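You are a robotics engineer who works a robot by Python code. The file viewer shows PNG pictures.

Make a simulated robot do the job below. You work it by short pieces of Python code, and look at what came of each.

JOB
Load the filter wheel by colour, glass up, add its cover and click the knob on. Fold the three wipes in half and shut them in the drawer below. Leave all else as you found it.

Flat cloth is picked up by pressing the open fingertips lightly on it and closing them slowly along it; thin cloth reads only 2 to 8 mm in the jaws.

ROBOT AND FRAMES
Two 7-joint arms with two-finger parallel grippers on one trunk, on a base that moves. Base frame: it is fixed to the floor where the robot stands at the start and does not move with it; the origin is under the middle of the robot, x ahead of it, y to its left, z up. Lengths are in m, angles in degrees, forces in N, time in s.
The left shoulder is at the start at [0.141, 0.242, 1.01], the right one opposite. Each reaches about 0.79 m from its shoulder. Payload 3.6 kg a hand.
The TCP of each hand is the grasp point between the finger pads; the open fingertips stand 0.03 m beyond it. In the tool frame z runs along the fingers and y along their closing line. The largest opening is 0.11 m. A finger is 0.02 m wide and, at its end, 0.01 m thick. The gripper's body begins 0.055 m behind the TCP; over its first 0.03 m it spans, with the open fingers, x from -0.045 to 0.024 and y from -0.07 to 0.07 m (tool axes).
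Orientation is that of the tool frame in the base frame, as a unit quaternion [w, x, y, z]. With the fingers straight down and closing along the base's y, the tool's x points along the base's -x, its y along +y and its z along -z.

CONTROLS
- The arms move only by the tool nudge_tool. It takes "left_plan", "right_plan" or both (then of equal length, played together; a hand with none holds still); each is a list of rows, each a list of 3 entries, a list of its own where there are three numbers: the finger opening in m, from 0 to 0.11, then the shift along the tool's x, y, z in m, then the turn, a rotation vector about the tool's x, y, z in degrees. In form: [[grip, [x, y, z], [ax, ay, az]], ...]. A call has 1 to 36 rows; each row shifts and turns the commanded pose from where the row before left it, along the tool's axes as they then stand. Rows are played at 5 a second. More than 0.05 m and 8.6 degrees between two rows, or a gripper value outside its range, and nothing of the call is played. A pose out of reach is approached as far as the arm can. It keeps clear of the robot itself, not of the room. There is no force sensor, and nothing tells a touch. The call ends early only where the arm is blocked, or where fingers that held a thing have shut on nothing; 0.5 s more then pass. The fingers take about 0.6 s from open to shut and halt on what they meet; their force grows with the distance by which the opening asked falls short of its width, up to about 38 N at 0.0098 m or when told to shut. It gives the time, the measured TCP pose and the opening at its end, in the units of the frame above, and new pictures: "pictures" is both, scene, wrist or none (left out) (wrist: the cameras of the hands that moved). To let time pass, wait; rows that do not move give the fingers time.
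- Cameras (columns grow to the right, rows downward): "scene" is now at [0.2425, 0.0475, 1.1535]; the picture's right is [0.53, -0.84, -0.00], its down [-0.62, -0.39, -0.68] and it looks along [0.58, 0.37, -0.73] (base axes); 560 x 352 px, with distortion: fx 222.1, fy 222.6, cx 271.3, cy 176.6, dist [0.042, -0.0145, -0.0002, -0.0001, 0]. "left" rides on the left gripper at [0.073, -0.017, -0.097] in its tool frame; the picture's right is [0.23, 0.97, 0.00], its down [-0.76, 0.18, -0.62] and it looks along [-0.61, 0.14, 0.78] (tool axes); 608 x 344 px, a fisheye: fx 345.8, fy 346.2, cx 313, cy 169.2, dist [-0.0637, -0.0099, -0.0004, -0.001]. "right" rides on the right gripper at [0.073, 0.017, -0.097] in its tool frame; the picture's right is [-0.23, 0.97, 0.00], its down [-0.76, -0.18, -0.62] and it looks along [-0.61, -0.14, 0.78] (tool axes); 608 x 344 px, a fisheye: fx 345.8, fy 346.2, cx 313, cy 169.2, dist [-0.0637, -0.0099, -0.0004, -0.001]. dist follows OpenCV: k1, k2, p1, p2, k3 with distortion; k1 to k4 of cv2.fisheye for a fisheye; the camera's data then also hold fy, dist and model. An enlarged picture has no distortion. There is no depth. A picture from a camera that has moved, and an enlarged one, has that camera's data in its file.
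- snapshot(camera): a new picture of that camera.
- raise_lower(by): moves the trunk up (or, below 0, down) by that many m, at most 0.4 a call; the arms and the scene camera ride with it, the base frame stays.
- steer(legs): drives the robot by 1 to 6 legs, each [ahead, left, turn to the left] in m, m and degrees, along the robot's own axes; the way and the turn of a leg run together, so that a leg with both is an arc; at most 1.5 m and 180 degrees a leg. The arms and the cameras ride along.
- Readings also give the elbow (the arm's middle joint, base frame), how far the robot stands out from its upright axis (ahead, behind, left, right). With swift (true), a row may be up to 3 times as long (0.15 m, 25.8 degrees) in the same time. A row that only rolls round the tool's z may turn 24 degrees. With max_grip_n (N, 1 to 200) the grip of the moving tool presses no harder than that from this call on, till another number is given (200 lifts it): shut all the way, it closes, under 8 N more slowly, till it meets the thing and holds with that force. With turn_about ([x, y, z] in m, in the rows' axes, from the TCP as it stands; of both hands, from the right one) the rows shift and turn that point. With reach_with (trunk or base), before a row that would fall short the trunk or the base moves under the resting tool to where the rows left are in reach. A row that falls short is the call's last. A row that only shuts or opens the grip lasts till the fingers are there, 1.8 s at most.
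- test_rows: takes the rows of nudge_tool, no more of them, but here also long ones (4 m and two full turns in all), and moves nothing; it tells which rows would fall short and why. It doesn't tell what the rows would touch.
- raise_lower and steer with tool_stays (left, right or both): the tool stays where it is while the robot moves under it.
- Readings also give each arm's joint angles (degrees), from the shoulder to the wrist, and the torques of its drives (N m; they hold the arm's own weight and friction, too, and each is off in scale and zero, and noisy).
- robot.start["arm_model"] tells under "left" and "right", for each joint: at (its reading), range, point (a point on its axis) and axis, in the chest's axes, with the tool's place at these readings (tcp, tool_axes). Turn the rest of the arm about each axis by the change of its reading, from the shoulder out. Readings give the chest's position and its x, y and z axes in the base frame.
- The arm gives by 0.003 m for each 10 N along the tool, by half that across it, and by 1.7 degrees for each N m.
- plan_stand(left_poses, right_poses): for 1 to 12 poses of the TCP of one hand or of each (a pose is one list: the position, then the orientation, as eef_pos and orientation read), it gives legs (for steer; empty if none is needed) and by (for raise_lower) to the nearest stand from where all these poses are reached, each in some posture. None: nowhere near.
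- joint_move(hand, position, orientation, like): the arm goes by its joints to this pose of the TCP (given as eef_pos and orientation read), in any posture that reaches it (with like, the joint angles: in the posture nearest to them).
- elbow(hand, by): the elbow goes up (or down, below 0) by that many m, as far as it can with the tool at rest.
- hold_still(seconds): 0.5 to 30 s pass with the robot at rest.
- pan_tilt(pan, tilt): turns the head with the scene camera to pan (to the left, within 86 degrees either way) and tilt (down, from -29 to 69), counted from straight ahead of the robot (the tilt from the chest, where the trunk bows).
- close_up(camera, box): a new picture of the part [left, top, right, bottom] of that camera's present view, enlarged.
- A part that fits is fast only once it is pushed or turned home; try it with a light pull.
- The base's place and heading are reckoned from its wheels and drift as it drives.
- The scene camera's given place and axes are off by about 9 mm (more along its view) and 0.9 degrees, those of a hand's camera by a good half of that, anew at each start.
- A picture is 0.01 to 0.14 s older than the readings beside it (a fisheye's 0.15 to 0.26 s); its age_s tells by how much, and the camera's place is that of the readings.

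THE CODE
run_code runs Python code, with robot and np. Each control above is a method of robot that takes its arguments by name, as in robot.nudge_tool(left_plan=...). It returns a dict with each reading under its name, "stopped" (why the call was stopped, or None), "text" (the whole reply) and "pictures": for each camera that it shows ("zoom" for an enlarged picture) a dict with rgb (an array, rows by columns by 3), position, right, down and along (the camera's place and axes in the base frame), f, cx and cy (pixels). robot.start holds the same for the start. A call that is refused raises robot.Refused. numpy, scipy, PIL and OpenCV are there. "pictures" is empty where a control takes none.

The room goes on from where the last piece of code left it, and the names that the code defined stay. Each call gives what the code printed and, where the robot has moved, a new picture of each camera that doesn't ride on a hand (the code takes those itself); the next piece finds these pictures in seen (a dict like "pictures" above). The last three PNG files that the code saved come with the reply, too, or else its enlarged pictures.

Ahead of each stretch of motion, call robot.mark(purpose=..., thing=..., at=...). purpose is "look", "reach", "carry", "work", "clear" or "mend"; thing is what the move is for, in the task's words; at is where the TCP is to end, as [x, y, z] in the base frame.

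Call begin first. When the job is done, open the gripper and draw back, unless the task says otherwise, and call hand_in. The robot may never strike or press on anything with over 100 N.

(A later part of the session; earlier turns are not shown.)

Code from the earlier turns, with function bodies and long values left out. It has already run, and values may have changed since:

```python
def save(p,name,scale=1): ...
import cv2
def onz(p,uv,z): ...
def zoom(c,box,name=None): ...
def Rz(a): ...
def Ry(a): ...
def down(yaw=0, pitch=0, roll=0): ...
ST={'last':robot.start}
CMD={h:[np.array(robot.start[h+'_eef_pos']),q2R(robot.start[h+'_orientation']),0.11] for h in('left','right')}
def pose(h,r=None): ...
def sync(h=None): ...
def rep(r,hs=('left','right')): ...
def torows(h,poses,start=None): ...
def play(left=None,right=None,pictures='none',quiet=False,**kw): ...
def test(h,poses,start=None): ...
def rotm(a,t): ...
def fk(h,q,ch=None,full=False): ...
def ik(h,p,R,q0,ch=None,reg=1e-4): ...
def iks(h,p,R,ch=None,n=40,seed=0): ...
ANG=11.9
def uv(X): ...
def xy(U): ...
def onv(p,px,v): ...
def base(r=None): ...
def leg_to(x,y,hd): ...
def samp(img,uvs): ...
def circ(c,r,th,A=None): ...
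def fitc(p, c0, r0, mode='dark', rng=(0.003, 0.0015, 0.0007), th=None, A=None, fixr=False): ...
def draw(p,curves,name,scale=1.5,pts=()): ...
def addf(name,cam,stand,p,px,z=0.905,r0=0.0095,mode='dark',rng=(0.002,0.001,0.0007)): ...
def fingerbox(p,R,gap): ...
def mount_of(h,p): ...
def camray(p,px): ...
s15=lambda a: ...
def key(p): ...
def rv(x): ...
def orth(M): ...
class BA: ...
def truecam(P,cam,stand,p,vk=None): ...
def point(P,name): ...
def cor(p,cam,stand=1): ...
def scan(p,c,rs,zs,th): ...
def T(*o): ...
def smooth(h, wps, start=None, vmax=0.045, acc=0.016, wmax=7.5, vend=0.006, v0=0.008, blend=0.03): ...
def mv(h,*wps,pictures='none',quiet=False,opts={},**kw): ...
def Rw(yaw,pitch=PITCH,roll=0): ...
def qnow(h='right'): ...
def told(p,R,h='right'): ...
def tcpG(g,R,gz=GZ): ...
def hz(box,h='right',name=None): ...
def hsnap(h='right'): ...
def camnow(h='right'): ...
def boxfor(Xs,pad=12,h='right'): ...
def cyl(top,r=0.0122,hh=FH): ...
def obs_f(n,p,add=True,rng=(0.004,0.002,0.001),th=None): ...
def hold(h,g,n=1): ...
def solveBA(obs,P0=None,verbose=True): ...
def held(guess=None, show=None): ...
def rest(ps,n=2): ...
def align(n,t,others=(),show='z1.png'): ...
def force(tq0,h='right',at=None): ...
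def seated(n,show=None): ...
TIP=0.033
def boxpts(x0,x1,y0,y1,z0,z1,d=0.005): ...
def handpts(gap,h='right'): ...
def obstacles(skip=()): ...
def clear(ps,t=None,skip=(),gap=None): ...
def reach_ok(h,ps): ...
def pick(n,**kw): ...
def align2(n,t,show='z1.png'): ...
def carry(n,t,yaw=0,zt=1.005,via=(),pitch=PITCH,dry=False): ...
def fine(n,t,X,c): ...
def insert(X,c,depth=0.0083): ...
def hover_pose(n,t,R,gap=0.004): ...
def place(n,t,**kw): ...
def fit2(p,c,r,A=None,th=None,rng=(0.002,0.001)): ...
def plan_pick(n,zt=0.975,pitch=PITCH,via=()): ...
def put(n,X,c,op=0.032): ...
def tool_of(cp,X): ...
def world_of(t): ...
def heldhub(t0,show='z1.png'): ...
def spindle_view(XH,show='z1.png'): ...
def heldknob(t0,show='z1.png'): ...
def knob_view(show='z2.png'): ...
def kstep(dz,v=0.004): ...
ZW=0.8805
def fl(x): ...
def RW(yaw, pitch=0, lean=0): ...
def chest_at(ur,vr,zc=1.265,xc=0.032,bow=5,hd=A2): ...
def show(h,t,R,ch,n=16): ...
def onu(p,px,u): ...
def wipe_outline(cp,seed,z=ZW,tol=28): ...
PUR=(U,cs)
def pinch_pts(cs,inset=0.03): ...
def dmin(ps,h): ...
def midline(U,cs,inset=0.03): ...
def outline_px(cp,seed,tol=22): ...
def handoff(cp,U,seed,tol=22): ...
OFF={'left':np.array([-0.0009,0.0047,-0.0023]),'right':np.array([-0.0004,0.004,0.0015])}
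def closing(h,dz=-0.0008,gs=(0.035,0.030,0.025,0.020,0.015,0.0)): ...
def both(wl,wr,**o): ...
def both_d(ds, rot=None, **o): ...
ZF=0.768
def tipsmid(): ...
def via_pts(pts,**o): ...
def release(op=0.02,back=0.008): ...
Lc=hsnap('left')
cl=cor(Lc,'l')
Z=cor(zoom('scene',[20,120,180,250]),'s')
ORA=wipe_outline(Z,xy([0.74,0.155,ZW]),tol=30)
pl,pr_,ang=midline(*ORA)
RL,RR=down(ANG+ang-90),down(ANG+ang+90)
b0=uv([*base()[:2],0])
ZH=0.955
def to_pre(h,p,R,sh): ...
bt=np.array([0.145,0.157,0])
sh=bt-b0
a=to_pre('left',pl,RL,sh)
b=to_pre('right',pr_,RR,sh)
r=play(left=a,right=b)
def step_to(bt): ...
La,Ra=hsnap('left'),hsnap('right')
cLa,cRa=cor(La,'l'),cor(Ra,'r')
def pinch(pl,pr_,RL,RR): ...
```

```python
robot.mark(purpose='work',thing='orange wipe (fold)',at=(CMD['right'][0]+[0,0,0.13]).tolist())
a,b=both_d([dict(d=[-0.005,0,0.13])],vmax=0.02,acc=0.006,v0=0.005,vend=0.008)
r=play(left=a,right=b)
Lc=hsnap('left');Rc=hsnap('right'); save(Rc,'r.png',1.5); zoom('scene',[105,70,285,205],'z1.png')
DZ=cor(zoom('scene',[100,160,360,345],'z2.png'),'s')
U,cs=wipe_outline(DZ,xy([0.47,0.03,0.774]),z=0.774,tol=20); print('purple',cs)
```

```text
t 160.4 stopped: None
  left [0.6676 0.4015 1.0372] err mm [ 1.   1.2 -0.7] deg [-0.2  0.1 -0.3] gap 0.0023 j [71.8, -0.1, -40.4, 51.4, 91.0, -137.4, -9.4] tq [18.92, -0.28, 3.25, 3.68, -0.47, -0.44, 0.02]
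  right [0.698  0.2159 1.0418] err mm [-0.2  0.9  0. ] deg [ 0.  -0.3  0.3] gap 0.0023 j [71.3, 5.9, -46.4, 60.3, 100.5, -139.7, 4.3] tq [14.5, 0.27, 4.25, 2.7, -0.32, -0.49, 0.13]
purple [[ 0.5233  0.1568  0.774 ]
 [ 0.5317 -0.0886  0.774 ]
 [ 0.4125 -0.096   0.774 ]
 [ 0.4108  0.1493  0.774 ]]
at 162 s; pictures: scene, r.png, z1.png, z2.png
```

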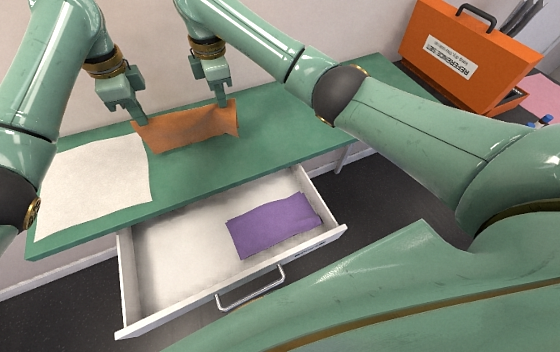

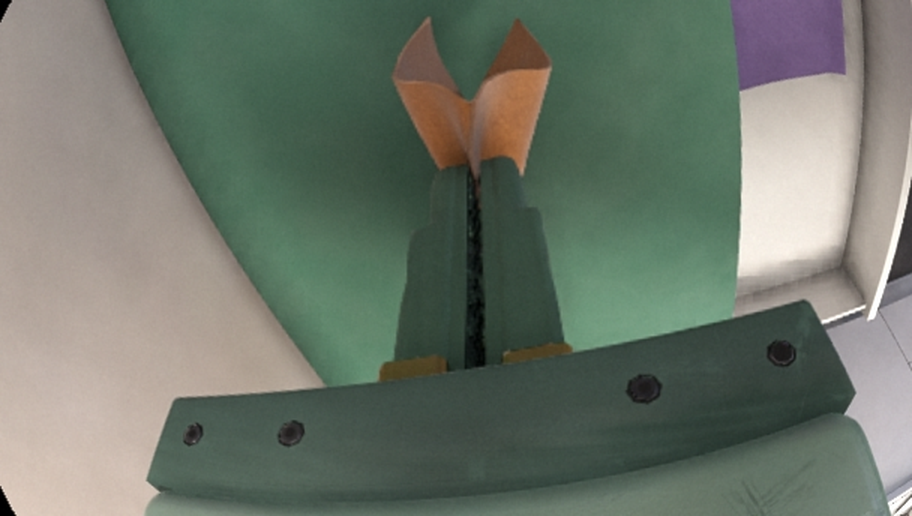

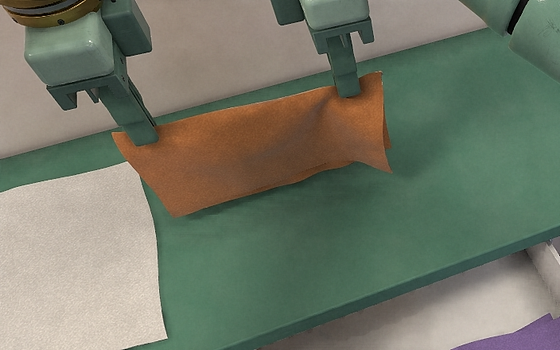

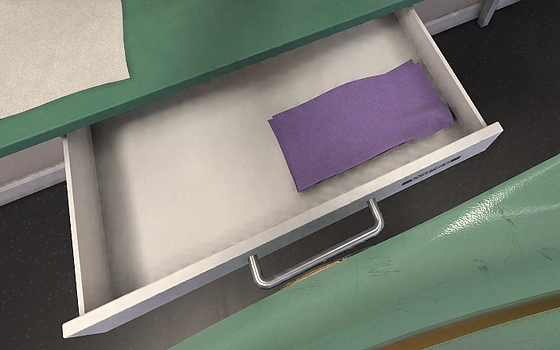

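```python
print('left wall',uv(onz(DZ,[(69,138),(84,313)],0.838))[:,:2].ravel(),uv(onz(DZ,[(94,127),(110,300)],ZF))[:,:2].ravel(),'front inner top',uv(onz(DZ,[(63,324),(497,123)],0.847))[:,:2].ravel())
def pair_path(pts,**o):
    m=tipsmid(); d=CMD['left'][0]-xy(OFF['left'])-CMD['right'][0]+xy(OFF['right']); y0=np.degrees(np.arctan2(-d[0],d[1]))
    M0=xy(m); wp=[dict({k:v for k,v in w.items() if k not in('q','yaw')},p=xy(w['q']),**({'R':Rz(w['yaw']-y0)} if 'yaw' in w else {})) for w in pts]
    ps=smooth('left',wp,start=[M0,np.eye(3),CMD['left'][2]],**o)
    return [[(p+R@(CMD[h][0]-M0),R@CMD[h][1],g) for p,R,g in ps] for h in('left','right')]
m=tipsmid(); vs=0.274; print(m)
pts=[dict(q=[0.63,m[1]+0.035,1.008],b=0.05),dict(q=[0.556,vs-0.008,1.0],b=0.04,yaw=13.3),dict(q=[0.556,vs+0.002,0.888],b=0.012),dict(q=[0.515,vs+0.001,0.866],b=0.02,v=0.014),dict(q=[0.413,vs-0.002,0.781],v=0.014)]
a,b=pair_path(pts,vmax=0.025,acc=0.006,v0=0.005,vend=0.005); print(len(a))
r=robot.test_rows(left_plan=torows('left',a),right_plan=torows('right',b)); print(r['text'])
```

```text
left wall [0.5743 0.4026 0.3651 0.4012] [0.616  0.4013 0.3788 0.4047] front inner top [ 0.3619  0.4178  0.3724 -0.125 ]
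[0.7317 0.1565 1.0075]
28
every row is in reach
at 163 s; pictures: scene
```

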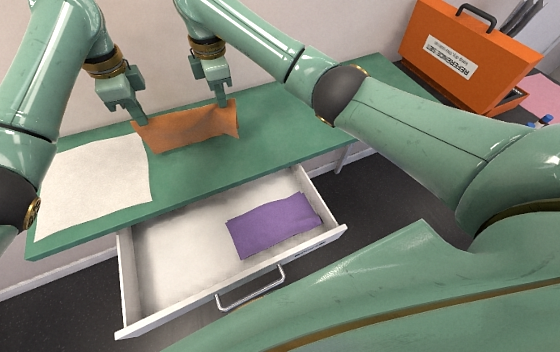

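```python
vs=0.268
pts=[dict(q=[0.63,m[1]+0.035,1.008],b=0.05),dict(q=[0.556,vs-0.008,1.0],b=0.04,yaw=13.2),dict(q=[0.556,vs+0.001,0.888],b=0.012),dict(q=[0.515,vs,0.866],b=0.02,v=0.014),dict(q=[0.413,vs-0.001,0.781],v=0.014)]
a,b=pair_path(pts,vmax=0.025,acc=0.006,v0=0.005,vend=0.005)
robot.mark(purpose='carry',thing='orange wipe',at=b[-1][0].tolist())
r=play(left=rest(a,1),right=rest(b,1)); print(uv(r['left_elbow']),uv(r['right_elbow']))
Lc=hsnap('left');Rc=hsnap('right'); save(Lc,'l.png',1.5); save(Rc,'r.png',1.5)
```

```text
t 168.7 stopped: None
  left [0.3272 0.4429 0.8116] err mm [1.1 1.4 0.2] deg [-0.4 -0.1 -0.2] gap 0.0023 j [16.7, 45.6, -55.7, 121.2, 68.0, -105.8, 3.2] tq [5.98, 6.36, 4.13, 3.56, -0.36, -0.55, 0.0]
  right [0.3684 0.2584 0.8141] err mm [-0.5 -0.  -1.2] deg [-0.1 -0.3 -0. ] gap 0.0023 j [34.1, 9.5, -78.3, 100.8, 71.3, -119.7, 31.4] tq [6.24, -2.45, 3.63, 4.18, -0.11, -0.5, 0.1]
[0.2468 0.6031 1.0381] [ 0.3586 -0.1073  0.9949]
at 169 s; pictures: scene, l.png, r.png
```

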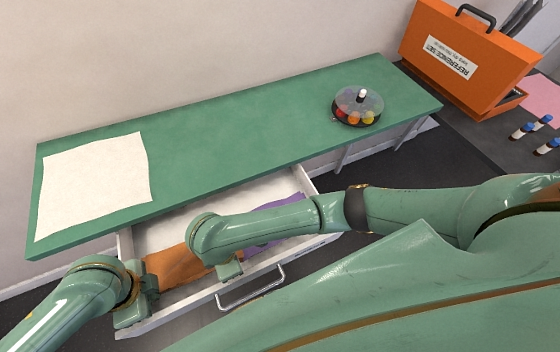

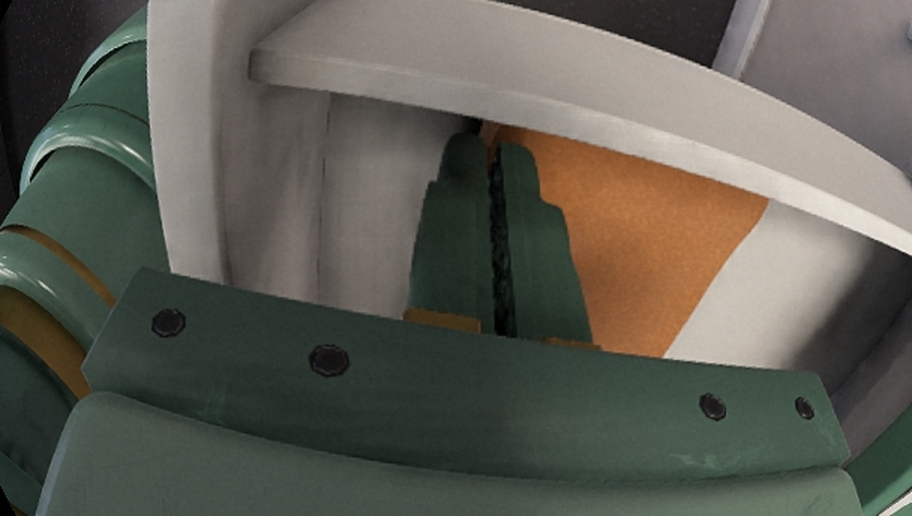

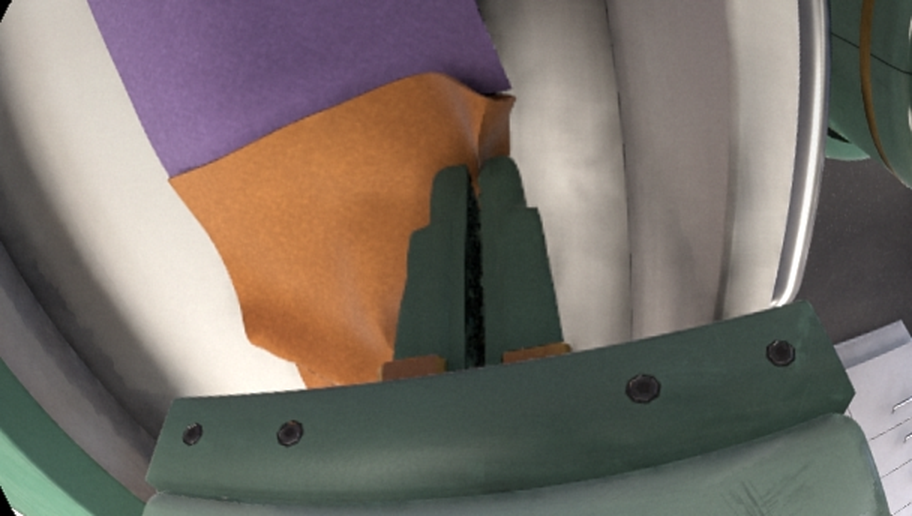

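```python
Zw_=cor(zoom('scene',[10,120,175,250],'z1.png'),'s'); WHI=wipe_outline(Zw_,xy([0.73,0.43,ZW]),tol=17); print(WHI[1])
draw(Zw_,[xy(WHI[0][::20])],'z1.png',1.5)
pl,pr_,ang=midline(*WHI); RL,RR=down(ANG+ang-90),down(ANG+ang+90); print(pl,pr_,ang)
robot.mark(purpose='clear',thing='orange wipe',at=(CMD['right'][0]+[0,0,0.06]).tolist())
release()
a,b=both_d([dict(d=[-0.003,0,0.02],b=0.01),dict(d=[0.003,0,0.035])],vmax=0.02,acc=0.01,v0=0.006,vend=0.012)
r=play(left=a,right=b)
Lc=hsnap('left');Rc=hsnap('right'); save(Lc,'l.png',1.5); save(Rc,'r.png',1.5)
```

```text
[[0.8522 0.555  0.8805]
 [0.8573 0.3077 0.8805]
 [0.6064 0.3049 0.8805]
 [0.6017 0.553  0.8805]]
near/far 0.6071 0.8534 len 0.2463 mid 0.7302 corner mid 0.7276
near/far 0.6107 0.8557 len 0.245 mid 0.7332 corner mid 0.7313
[0.7289 0.524  0.8805] [0.7322 0.3363 0.8805] 1.1293781089127064
t 170.7 stopped: None
  left [0.319  0.4419 0.866 ] err mm [ 0.7  2.1 -0.4] deg [-0.5 -0.1 -0.1] gap 0.0201 j [19.3, 48.9, -53.9, 131.6, 78.4, -116.5, 13.2] tq [5.98, 3.95, 3.81, 4.24, -0.09, 0.13, -0.01]
  right [0.3615 0.256  0.869 ] err mm [ 0.4 -0.8 -1.3] deg [-0.1 -0.3 -0. ] gap 0.0201 j [38.2, 9.5, -77.9, 110.0, 84.9, -133.4, 45.5] tq [6.65, -6.28, 3.82, 4.27, 0.08, -0.06, 0.15]
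at 171 s; pictures: scene, z1.png, l.png, r.png
```

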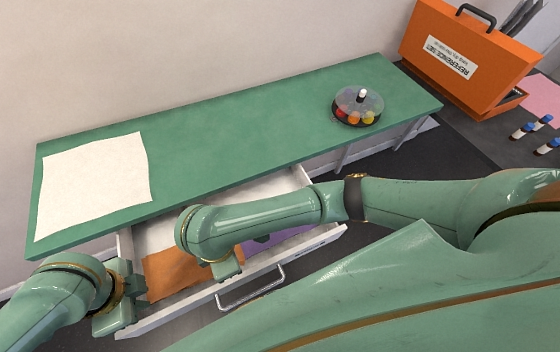

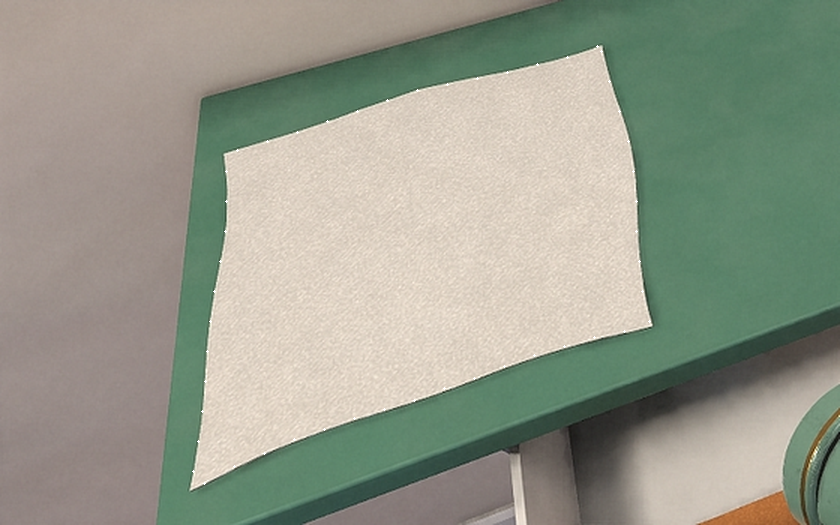

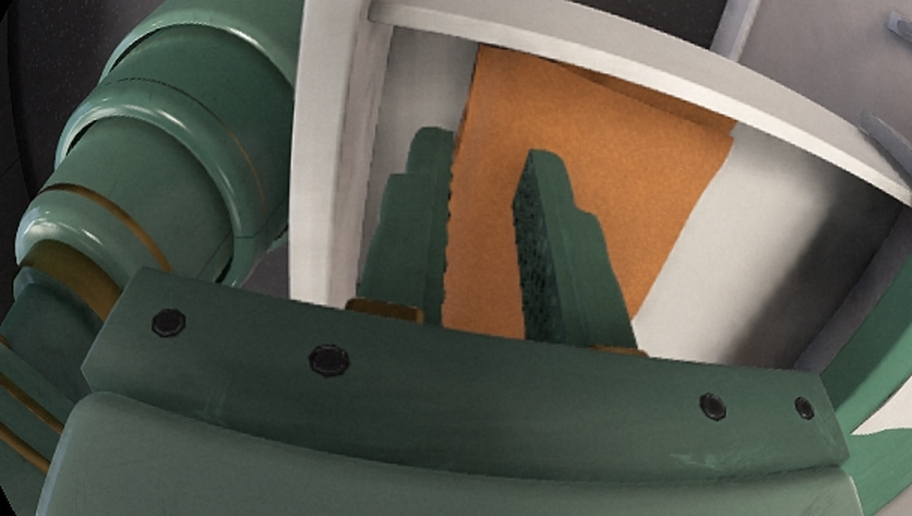

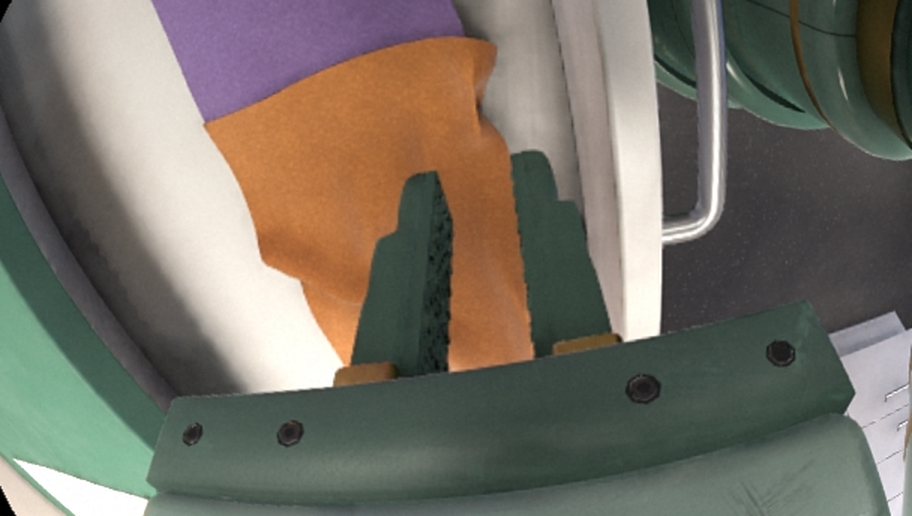

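```python
b0=uv([*base()[:2],0]); bt=np.array([0.141,0.425,0]); sh=bt-b0
a=to_pre('left',pl,RL,sh); b=to_pre('right',pr_,RR,sh); print(len(a),len(b),dmin(a,'left'),dmin(b,'right'))
n=max(len(a),len(b)); a+=[a[-1]]*(n-len(a)); b+=[b[-1]]*(n-len(b))
r=robot.test_rows(left_plan=torows('left',a),right_plan=torows('right',b)); print(r['text']); assert 'every row' in r['text']
robot.mark(purpose='reach',thing='white wipe',at=xy([pr_[0],pr_[1],0.913]).tolist())
r=play(left=a,right=b)
PZ=zoom('scene',[125,215,255,315]); save(PZ,'z2.png',2); cz=cor(PZ,'s')
U,cs=wipe_outline(cz,xy([0.46,0.28,0.774]),z=0.774,tol=28); print('orange',cs, cv2.contourArea(U[:,:2].astype(np.float32))/0.0615)
```

```text
11 11 0.03839999999999988 0.04229999999999989
every row is in reach
t 173.6 stopped: None
  left [0.6623 0.3997 0.9525] err mm [0.3 0.6 0.1] deg [-0.2 -0.  -0.3] gap 0.0384 j [66.9, 1.5, -49.1, 47.6, 82.7, -118.0, -17.9] tq [17.57, -1.1, 3.38, 4.49, -0.09, 0.12, 0.07]
  right [0.7035 0.2161 0.956 ] err mm [-0.5  0.5 -0.3] deg [-0.2 -0.   0.3] gap 0.0403 j [65.1, 3.2, -46.1, 51.5, 82.4, -122.0, -15.6] tq [14.15, -1.16, 3.27, 4.23, -0.11, 0.05, 0.16]
orange [[0.5142 0.3873 0.774 ]
 [0.5255 0.1479 0.774 ]
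 [0.3976 0.1434 0.774 ]
 [0.3995 0.387  0.774 ]] 0.4721493673602013
at 174 s; pictures: scene, z2.png
```

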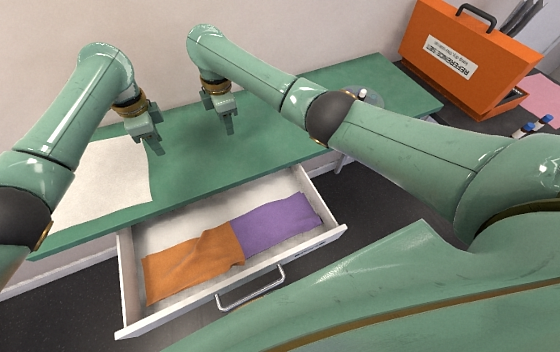

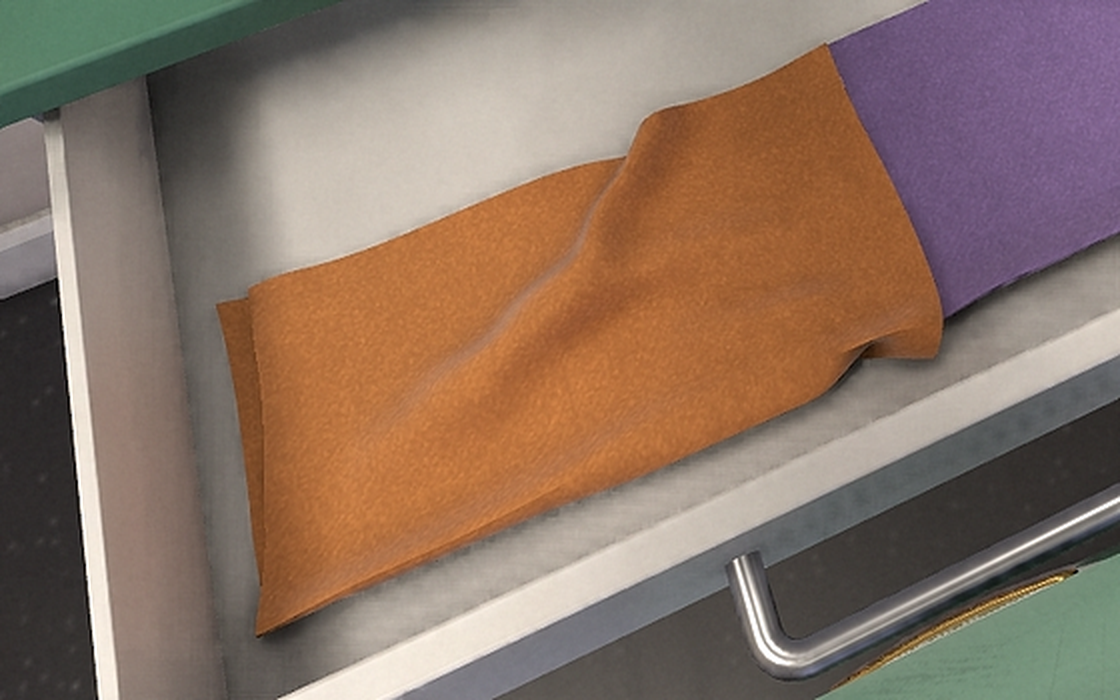

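```python
def edge_v(U,cs):
    l,r,_=pinch_pts(cs); out=[]
    for p,s in((l,1),(r,-1)):
        m=(np.abs(U[:,0]-p[0])<0.01)&(s*(U[:,1]-p[1])>0); out.append(np.median(U[m,1]))
    return out,l[1],r[1]
for W in (PUR,ORA,WHI): print(edge_v(*W))
ev,_,_=edge_v(*WHI); pl[1]=ev[0]-0.024; pr_[1]=ev[1]+0.024; print(pl,pr_)
step_to(bt+[0,0.004,0])
La,Ra=hsnap('left'),hsnap('right'); cLa,cRa=cor(La,'l'),cor(Ra,'r')
draw(cLa,[xy(WHI[0][::25])],'l.png',1.5,pts=[xy(pl),xy(pr_)]);draw(cRa,[xy(WHI[0][::25])],'r.png',1.5,pts=[xy(pl),xy(pr_)])
oL=handoff(cLa,WHI[0],xy(pl+[0,0.008,0]),17); oR=handoff(cRa,WHI[0],xy(pr_+[0,-0.008,0]),17)
```

```text
([np.float64(0.0036591518183940117), np.float64(-0.24910293363013933)], np.float64(-0.02471316239318383), np.float64(-0.21233575326220216))
([np.float64(0.2793591784030226), np.float64(0.02575204997278939)], np.float64(0.25025457684691066), np.float64(0.06282811972586796))
([np.float64(0.5520695439444072), np.float64(0.2994413253556225)], np.float64(0.5240420978117487), np.float64(0.33627968249476736))
[0.7289 0.5281 0.8805] [0.7322 0.3234 0.8805]
[0.005690134738917296, 0.27800490741098655, 0.0]
t 175.9 stopped: None
  left [0.6023 0.6717 0.952 ] err mm [-4.8 -1.  -0.4] deg [-0.2 -0.  -0.5] gap 0.0384 j [66.9, 1.5, -49.1, 47.7, 82.6, -117.9, -17.9] tq [18.18, -1.38, 3.52, 4.32, 0.04, 0.05, 0.01]
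  right [0.644  0.4878 0.9564] err mm [-5.7 -1.6  0.1] deg [-0.3 -0.2  0. ] gap 0.0403 j [65.2, 3.1, -46.1, 51.3, 82.3, -121.9, -15.7] tq [14.29, -2.29, 3.65, 3.71, -0.07, -0.05, 0.09]
[ 0.0543  0.4488 13.6   ] [0.1457 0.428  0.    ]
wipe seen at offset (u,v,z) mm [-1.7  8.  -1.6] med 0.57 241
wipe seen at offset (u,v,z) mm [-3.5  4.  -0.3] med 0.5 390
at 176 s; pictures: scene, l.png, r.png
```

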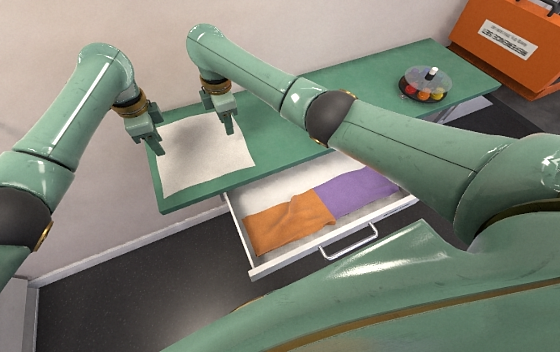

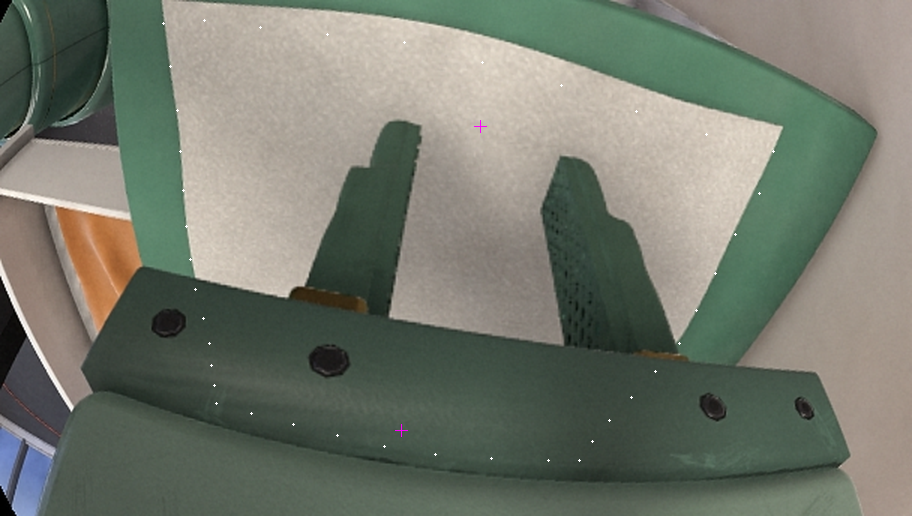

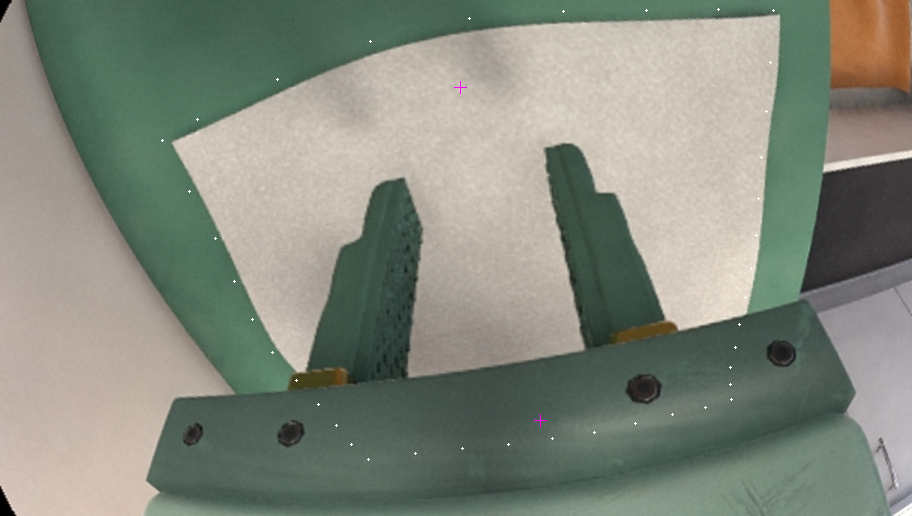

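```python
sync()
OFF['left']=np.array([-0.0017,0.0075,-0.0026]); OFF['right']=np.array([-0.0022,0.0074,0.0013])
Lb,Rb=pinch(pl,pr_,RL,RR)
```

```text
t 177.1 stopped: None
  left [0.6004 0.6732 0.9106] err mm [-0.7 -0.8  1.7] deg [-0.1 -0.1 -0.3] gap 0.0384 j [65.0, 0.2, -50.5, 41.6, 76.9, -108.6, -25.1] tq [14.89, -2.54, 2.29, 3.37, 0.33, 0.11, 0.02]
  right [0.6452 0.4737 0.9142] err mm [-0.9 -0.6  1.4] deg [-0.2 -0.3  0.2] gap 0.0403 j [62.5, 3.8, -47.2, 47.7, 76.9, -113.2, -22.9] tq [12.6, -1.66, 2.56, 3.27, -0.02, 0.02, 0.07]
{'left': array([1.3372, 1.0763, 5.4301]), 'right': array([-0.1937, -0.2682,  3.4636])}
t 185.2 stopped: None
  left [0.601  0.6725 0.9104] err mm [-0.1 -1.5  2.5] deg [ 0.1 -0.1  0.2] gap 0.0 j [65.1, -0.1, -50.6, 41.2, 76.7, -108.5, -24.7] tq [14.49, -0.94, 2.33, 3.1, 0.13, -0.05, 0.04]
  right [0.6461 0.4734 0.9143] err mm [ 0.  -0.9  2.5] deg [ 0.3 -0.4 -0.1] gap 0.0023 j [62.3, 4.0, -46.9, 48.1, 77.0, -112.8, -22.8] tq [11.71, -0.11, 2.47, 2.61, -0.16, -0.05, 0.08]
at 185 s; pictures: scene, l.png, r.png
```

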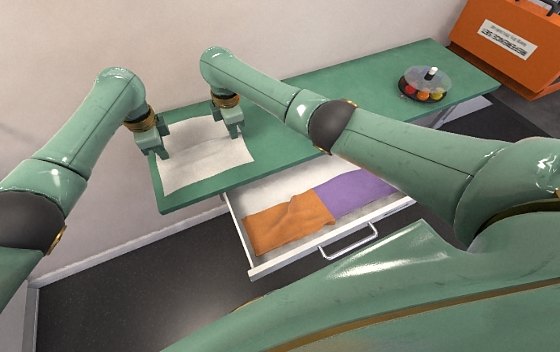

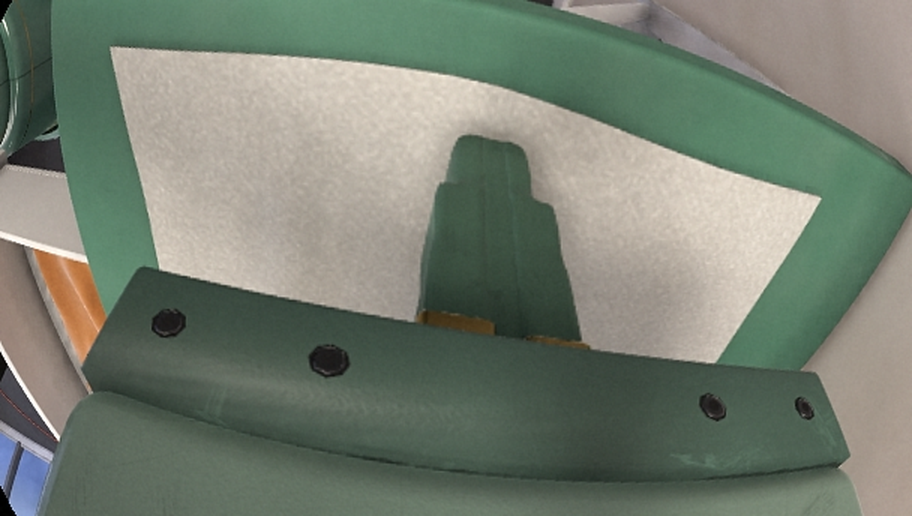

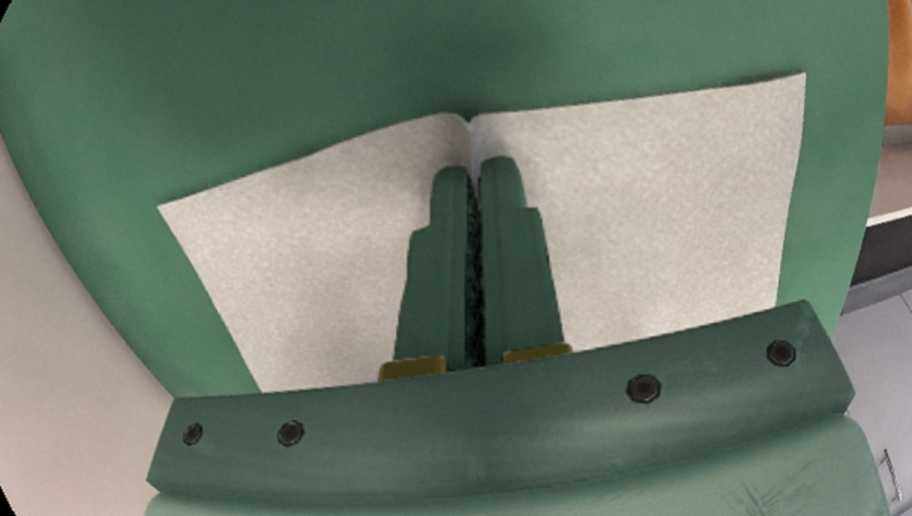

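```python
cl=cor(Lb,'l'); cc_=uv(onz(cl,[(110/1.5,46/1.5),(821/1.5,198/1.5)],ZW-0.0026)); print('corners rel',cc_-uv(pose('left')[0]))
du=cc_[:,0].mean()-uv(pose('left')[0])[0]; print(du)
p0,R,_=CMD['left']; p0=p0.copy(); TQl=None
robot.mark(purpose='mend',thing='white wipe',at=(p0+xy([0.002,-0.005,0])).tolist())
up=p0+[0,0,0.014]; dn=p0+xy([du+0.002,-0.005,0.0012])
r=play(left=[(p0+[0,0,0.009],R,0.0),(up,R,0.02),(up+(dn-p0)*0.5,R,0.044),(dn+[0,0,0.008],R,0.044),(dn+[0,0,0.003],R,0.044),(dn,R,0.044),(dn,R,0.044)])
r=play(left=[(dn+[0,0,-0.0002*(i+1)],R,g) for i,g in enumerate((0.038,0.032,0.026,0.020,0.015))]+[(dn+[0,0,-0.001],R,0.0)])
Lb=hsnap('left'); save(Lb,'l.png',1.5)
```

```text
corners rel [[-0.1243  0.0202 -0.0325]
 [ 0.1219  0.025  -0.0325]]
-0.0011930276783957972
t 186.7 stopped: None
  left [0.6021 0.6683 0.9105] err mm [-0.8 -1.   1.4] deg [ 0.3 -0.1  0.2] gap 0.0445 j [65.4, -0.9, -50.5, 40.2, 76.3, -108.2, -24.8] tq [16.79, -2.25, 2.6, 3.55, -0.06, 0.2, 0.01]
t 189.7 stopped: None
  left [0.6026 0.6686 0.9106] err mm [-0.3 -0.7  2.5] deg [ 0.1  0.2 -0. ] gap 0.0023 j [65.7, -1.3, -50.5, 39.1, 76.2, -107.9, -25.7] tq [15.55, -1.71, 2.39, 3.18, -0.04, 0.18, 0.03]
at 190 s; pictures: scene, l.png
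```

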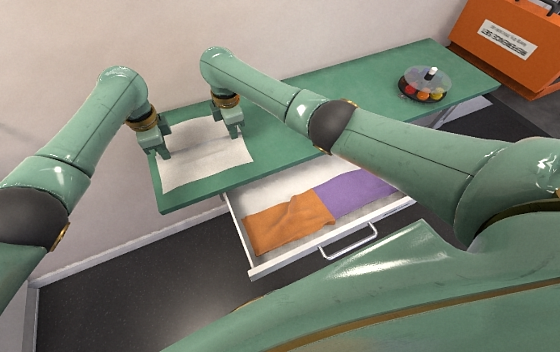

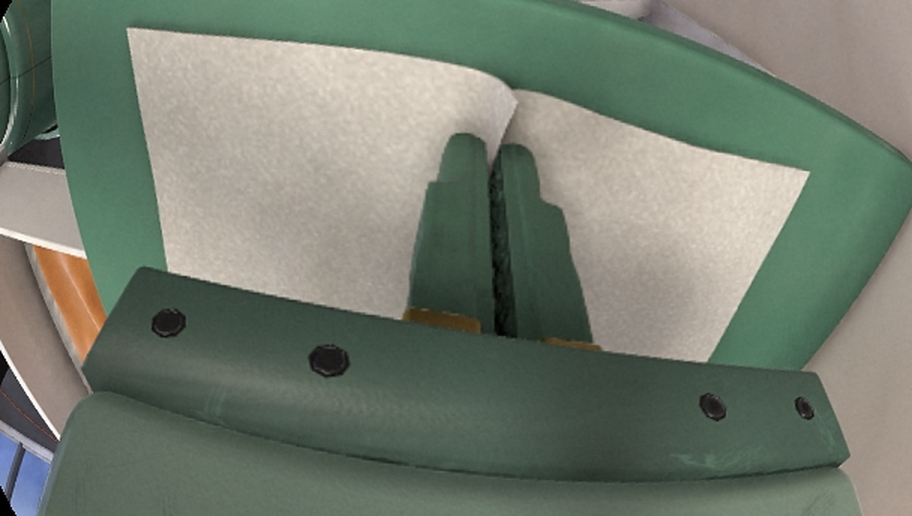

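```python
robot.mark(purpose='work',thing='white wipe (fold)',at=(CMD['right'][0]+[0,0,0.13]).tolist())
a,b=both_d([dict(d=[-0.005,0,0.13])],vmax=0.02,acc=0.006,v0=0.005,vend=0.008)
r=play(left=a,right=b)
Lc=hsnap('left');Rc=hsnap('right'); save(Lc,'l.png',1.2); save(Rc,'r.png',1.2); zoom('scene',[105,70,285,205],'z1.png')
DZ=cor(zoom('scene',[215,150,425,290]),'s')
U,cs=wipe_outline(DZ,xy([0.46,0.31,0.774]),z=0.774,tol=28); print('orange now',cs)
m=tipsmid(); vs=0.255; print(m)
pts=[dict(q=[0.63,m[1]-0.05,1.008],b=0.05),dict(q=[0.558,vs+0.012,1.0],b=0.04,yaw=13.2),dict(q=[0.558,vs,0.895],b=0.012),dict(q=[0.435,vs-0.001,0.794],v=0.014)]
a,b=pair_path(pts,vmax=0.025,acc=0.006,v0=0.005,vend=0.005); print(len(a))
r=robot.test_rows(left_plan=torows('left',a),right_plan=torows('right',b)); print(r['text'])
```

```text
t 191.9 stopped: None
  left [0.5982 0.6674 1.0391] err mm [ 0.1 -0.9  1. ] deg [-0.1  0.1  0. ] gap 0.0023 j [71.9, 2.7, -45.7, 56.1, 97.3, -137.9, -1.3] tq [18.63, -1.1, 3.8, 3.67, -0.02, -0.02, -0.01]
  right [0.6408 0.4718 1.0423] err mm [-0.4 -1.4  0.5] deg [ 0.3 -0.2 -0.1] gap 0.0023 j [70.1, 7.5, -44.5, 62.2, 101.2, -141.7, 1.9] tq [14.92, -1.11, 3.99, 3.52, 0.0, -0.06, 0.02]
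orange now [[0.5132 0.3898 0.774 ]
 [0.5243 0.1481 0.774 ]
 [0.3964 0.1386 0.774 ]
 [0.3973 0.3847 0.774 ]]
[0.726  0.4233 1.0076]
27
every row is in reach
at 194 s; pictures: scene, l.png, r.png, z1.png
```

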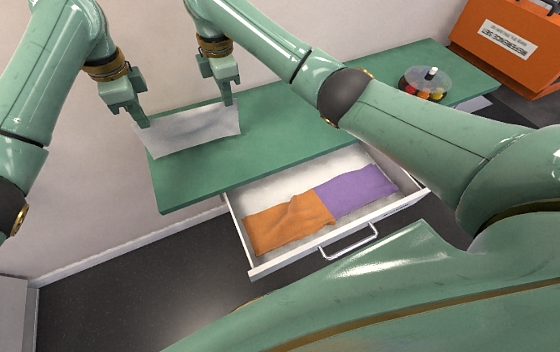

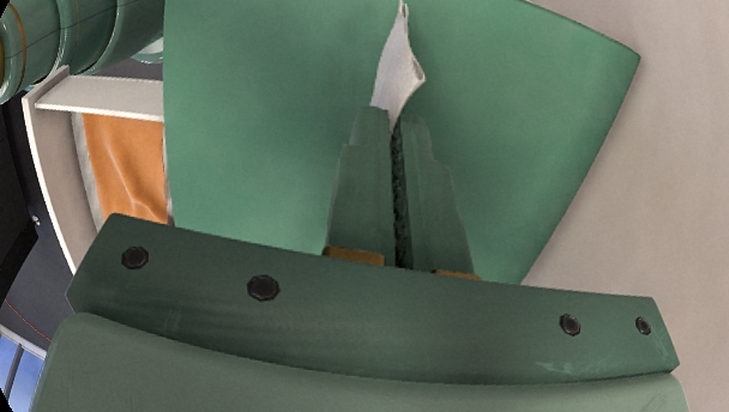

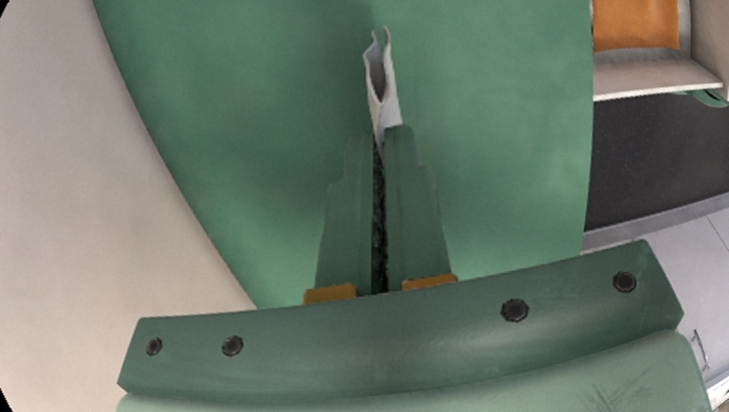

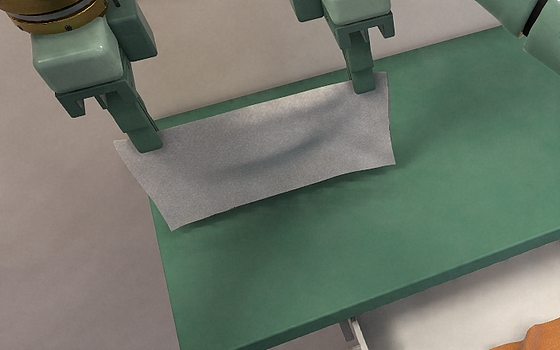

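```python
robot.mark(purpose='carry',thing='white wipe',at=b[-1][0].tolist())
r=play(left=rest(a,1),right=rest(b,1)); print(uv(r['left_elbow']),uv(r['right_elbow']))
Lc=hsnap('left');Rc=hsnap('right'); save(Lc,'l.png',1.5); save(Rc,'r.png',1.5)
```

```text
t 200.2 stopped: None
  left [0.3467 0.4406 0.8248] err mm [-0.5 -1.8  0.3] deg [-0.2 -0.  -0.1] gap 0.0023 j [39.9, -1.0, -80.8, 89.3, 73.8, -117.1, 31.9] tq [9.35, -6.08, 4.09, 4.87, 0.02, 0.05, 0.04]
  right [0.3926 0.2463 0.8277] err mm [ 0.3 -1.5 -0.5] deg [-0.2 -0.   0. ] gap 0.0023 j [9.7, 53.9, -42.1, 122.0, 72.6, -102.1, -8.3] tq [5.05, 8.82, 4.44, 3.88, 0.0, 0.04, 0.04]
[0.3683 0.6426 1.012 ] [ 0.243  -0.0502  1.067 ]
at 200 s; pictures: scene, l.png, r.png
```

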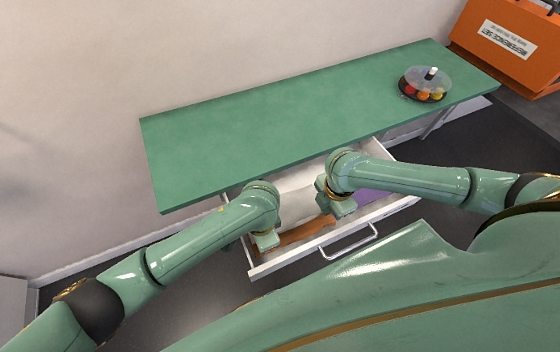

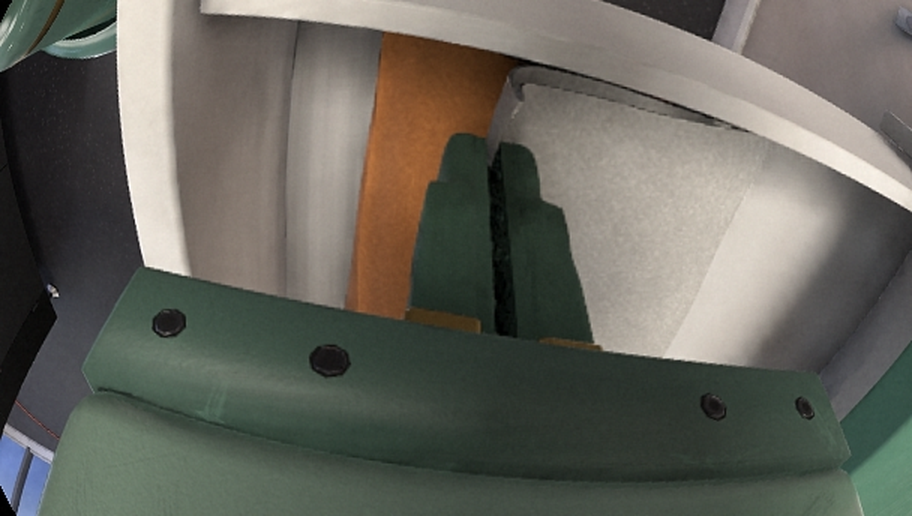

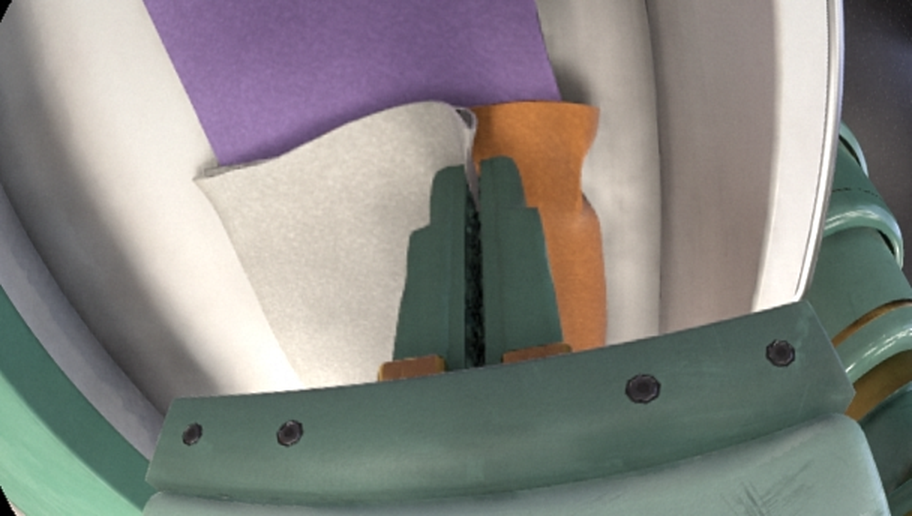

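```python
robot.mark(purpose='clear',thing='white wipe',at=(CMD['right'][0]+[0,0,0.06]).tolist())
release()
a,b=both_d([dict(d=[-0.003,0,0.02],b=0.01),dict(d=[0.003,0,0.03])],vmax=0.02,acc=0.01,v0=0.006,vend=0.012)
r=play(left=a,right=b)
Lc=hsnap('left');Rc=hsnap('right'); save(Lc,'l.png',1.5); save(Rc,'r.png',1.5)
HZ_=cor(zoom('scene',[300,205,400,275],'z1.png'),'s')
def RW2(yaw,lean): return Rz(13.6)@Ry(-lean)@down(yaw,0)
c=uv(CMD['left'][0])
a=smooth('left',[dict(p=xy([c[0]+0.02,c[1]+0.01,0.925]),b=0.03),dict(p=xy([0.47,0.60,0.95]),g=0.05)],v0=0.012,vmax=0.04)
test('left',a); print(dmin(a,'left'))
```

```text
t 202.1 stopped: None
  left [0.3398 0.4394 0.875 ] err mm [ 0.4 -1.3  0.5] deg [-0.1 -0.2  0. ] gap 0.0201 j [43.5, -0.7, -80.2, 97.6, 84.7, -128.3, 43.5] tq [9.79, -5.99, 4.52, 4.24, 0.09, 0.05, -0.01]
  right [0.3853 0.2447 0.8787] err mm [ 0.8 -1.5  0.5] deg [-0.1 -0.1  0. ] gap 0.0201 j [11.8, 58.6, -40.2, 131.0, 81.5, -109.2, -0.5] tq [4.98, 9.64, 4.67, 3.58, 0.04, -0.11, 0.03]
every row is in reach
0.09854375000000015
at 202 s; pictures: scene, l.png, r.png, z1.png
```

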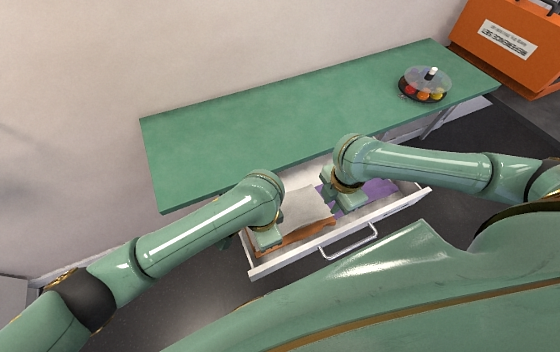

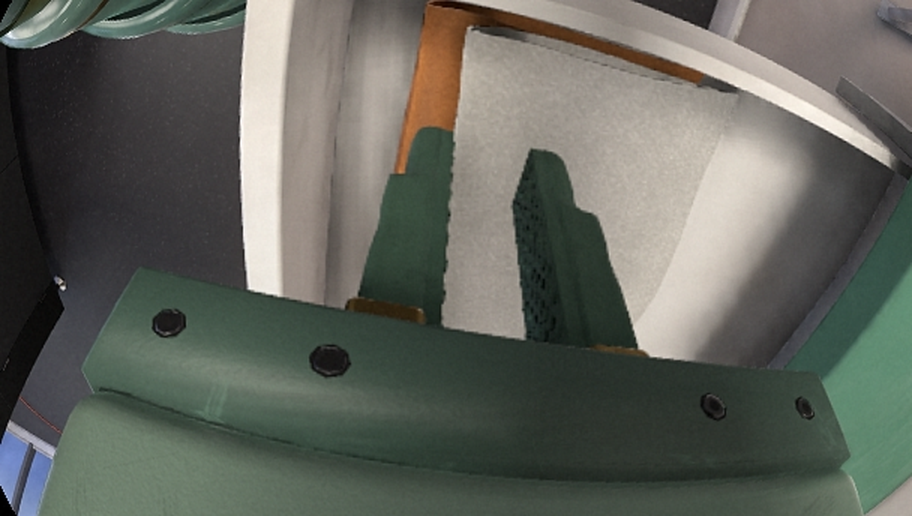

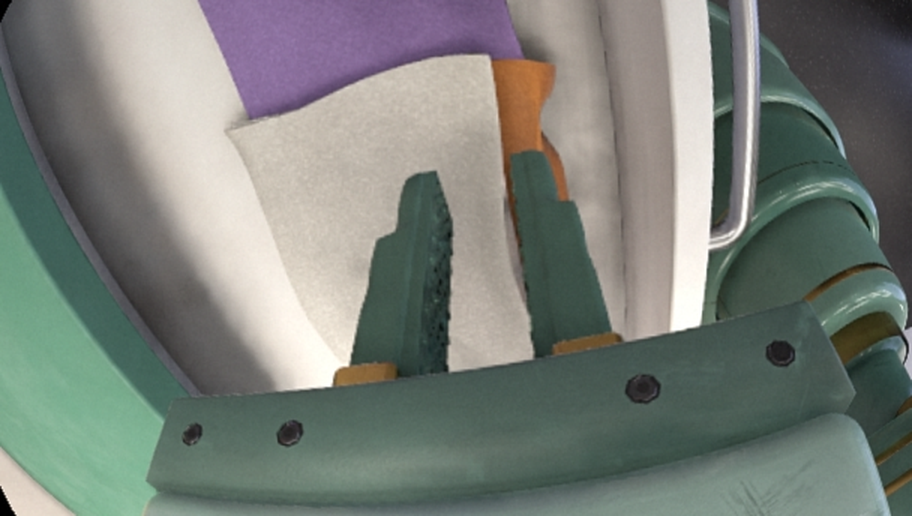

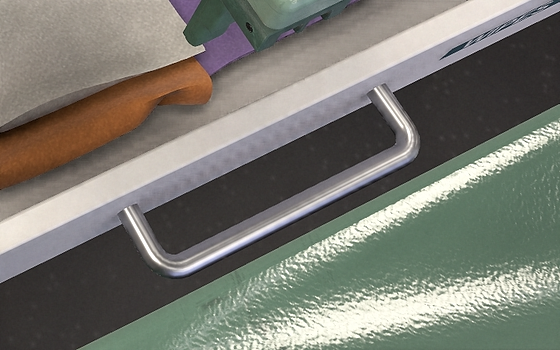

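```python
cr=cor(Rc,'r')
print('scene',uv(onz(HZ_,[(168,272),(411,150)],0.801)))
bb=uv(onz(cr,np.array([(742,10),(746,100),(742,190),(728,236)])/1.5,0.801)); print('right cam',bb)
T((cr,(731/1.5,234/1.5)),(HZ_,(170,270)))
RB2=RW2(90,50); BAR2=xy([np.mean(bb[:3,0]),0.150,0.801])
c=uv(CMD['right'][0]); tgB=told(BAR2-0.014*RB2[:,2],RB2)
def toH():
    return smooth('right',[dict(p=xy([c[0]+0.012,c[1],0.897]),R=RW2(90,14),b=0.015),dict(p=xy([0.41,0.152,0.902]),R=RW2(90,52),b=0.02),dict(p=xy([0.29,0.152,0.897]),R=RW2(90,56),b=0.03,g=0.032),dict(p=tgB-0.045*RB2[:,2],R=RB2,b=0.02)],v0=0.012,vmax=0.04)
b=toH(); test('right',b); print(len(b),dmin(b[1:],'right'),uv(tgB))
for p,R,g in b:
    Q=uv(p+handpts(g)@R.T); m=(Q[:,0]>0.345)&(Q[:,0]<0.375); print(uv(p),np.round(Q[m,2].min()-0.848,3) if m.any() else None,round(np.linalg.norm(p-0.19*R[:,2]-fk('right',qnow(),full=True)[2][1]),3))
```

```text
scene [[0.3159 0.2218 0.801 ]
 [0.3196 0.0677 0.801 ]]
right cam [[0.3165 0.1229 0.801 ]
 [0.3153 0.1615 0.801 ]
 [0.3146 0.2051 0.801 ]
 [0.3196 0.2298 0.801 ]]
[0.3183 0.2234 0.8062] [0.0028, 0.0028]
every row is in reach
13 0.014053472432450032 [0.3072 0.1518 0.8108]
[0.4301 0.1616 0.8831] 0.086 0.294
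[0.4347 0.1614 0.8914] 0.085 0.277
[0.433  0.1599 0.8963] 0.08 0.26
[0.4299 0.1587 0.8981] 0.075 0.249
[0.4251 0.157  0.8994] 0.066 0.243
[0.4193 0.1553 0.9003] 0.062 0.243
[0.4132 0.1539 0.9009] 0.051 0.249
[0.3966 0.1521 0.9014] 0.035 0.255
[0.3575 0.152  0.8998] 0.014 0.256
[0.3185 0.152  0.8982] 0.043 0.263
[0.2861 0.1516 0.8795] None 0.285
[0.2766 0.151  0.8525] None 0.305
[0.2727 0.1508 0.8397] None 0.314
at 202 s; pictures: scene
```

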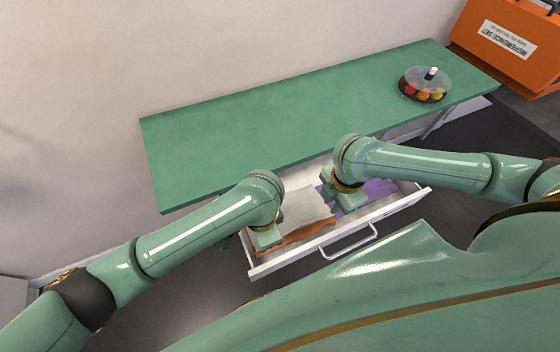

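```python
robot.mark(purpose='reach',thing='drawer handle',at=tgB.tolist())
r=play(left=a,right=rest(b,1))
PZ=zoom('scene',[230,155,410,270]); save(PZ,'z2.png',2); cz=cor(PZ,'s')
Rc=hsnap('right'); draw(cor(Rc,'r'),[BAR2+np.outer(np.linspace(-0.08,0.08,17),Rz(13.6)[:,1])],'r.png',1.5)
```

```text
t 205.3 stopped: None
  left [0.3356 0.6821 0.9503] err mm [-0.6 -1.9  0.3] deg [-0.1 -0.1  0. ] gap 0.0513 j [46.2, 40.5, -61.8, 127.7, 105.5, -132.2, 32.3] tq [9.92, 2.17, 5.19, 2.94, -0.01, 0.03, 0.03]
  right [0.2359 0.2018 0.8396] err mm [ 0.1 -2.  -0.1] deg [0.1 0.  0.2] gap 0.0323 j [-47.0, 61.1, -44.9, 128.6, -52.4, -69.8, 38.9] tq [-3.23, 7.04, -0.11, 4.27, -0.42, -0.42, 0.01]
at 205 s; pictures: scene, z2.png, r.png
```

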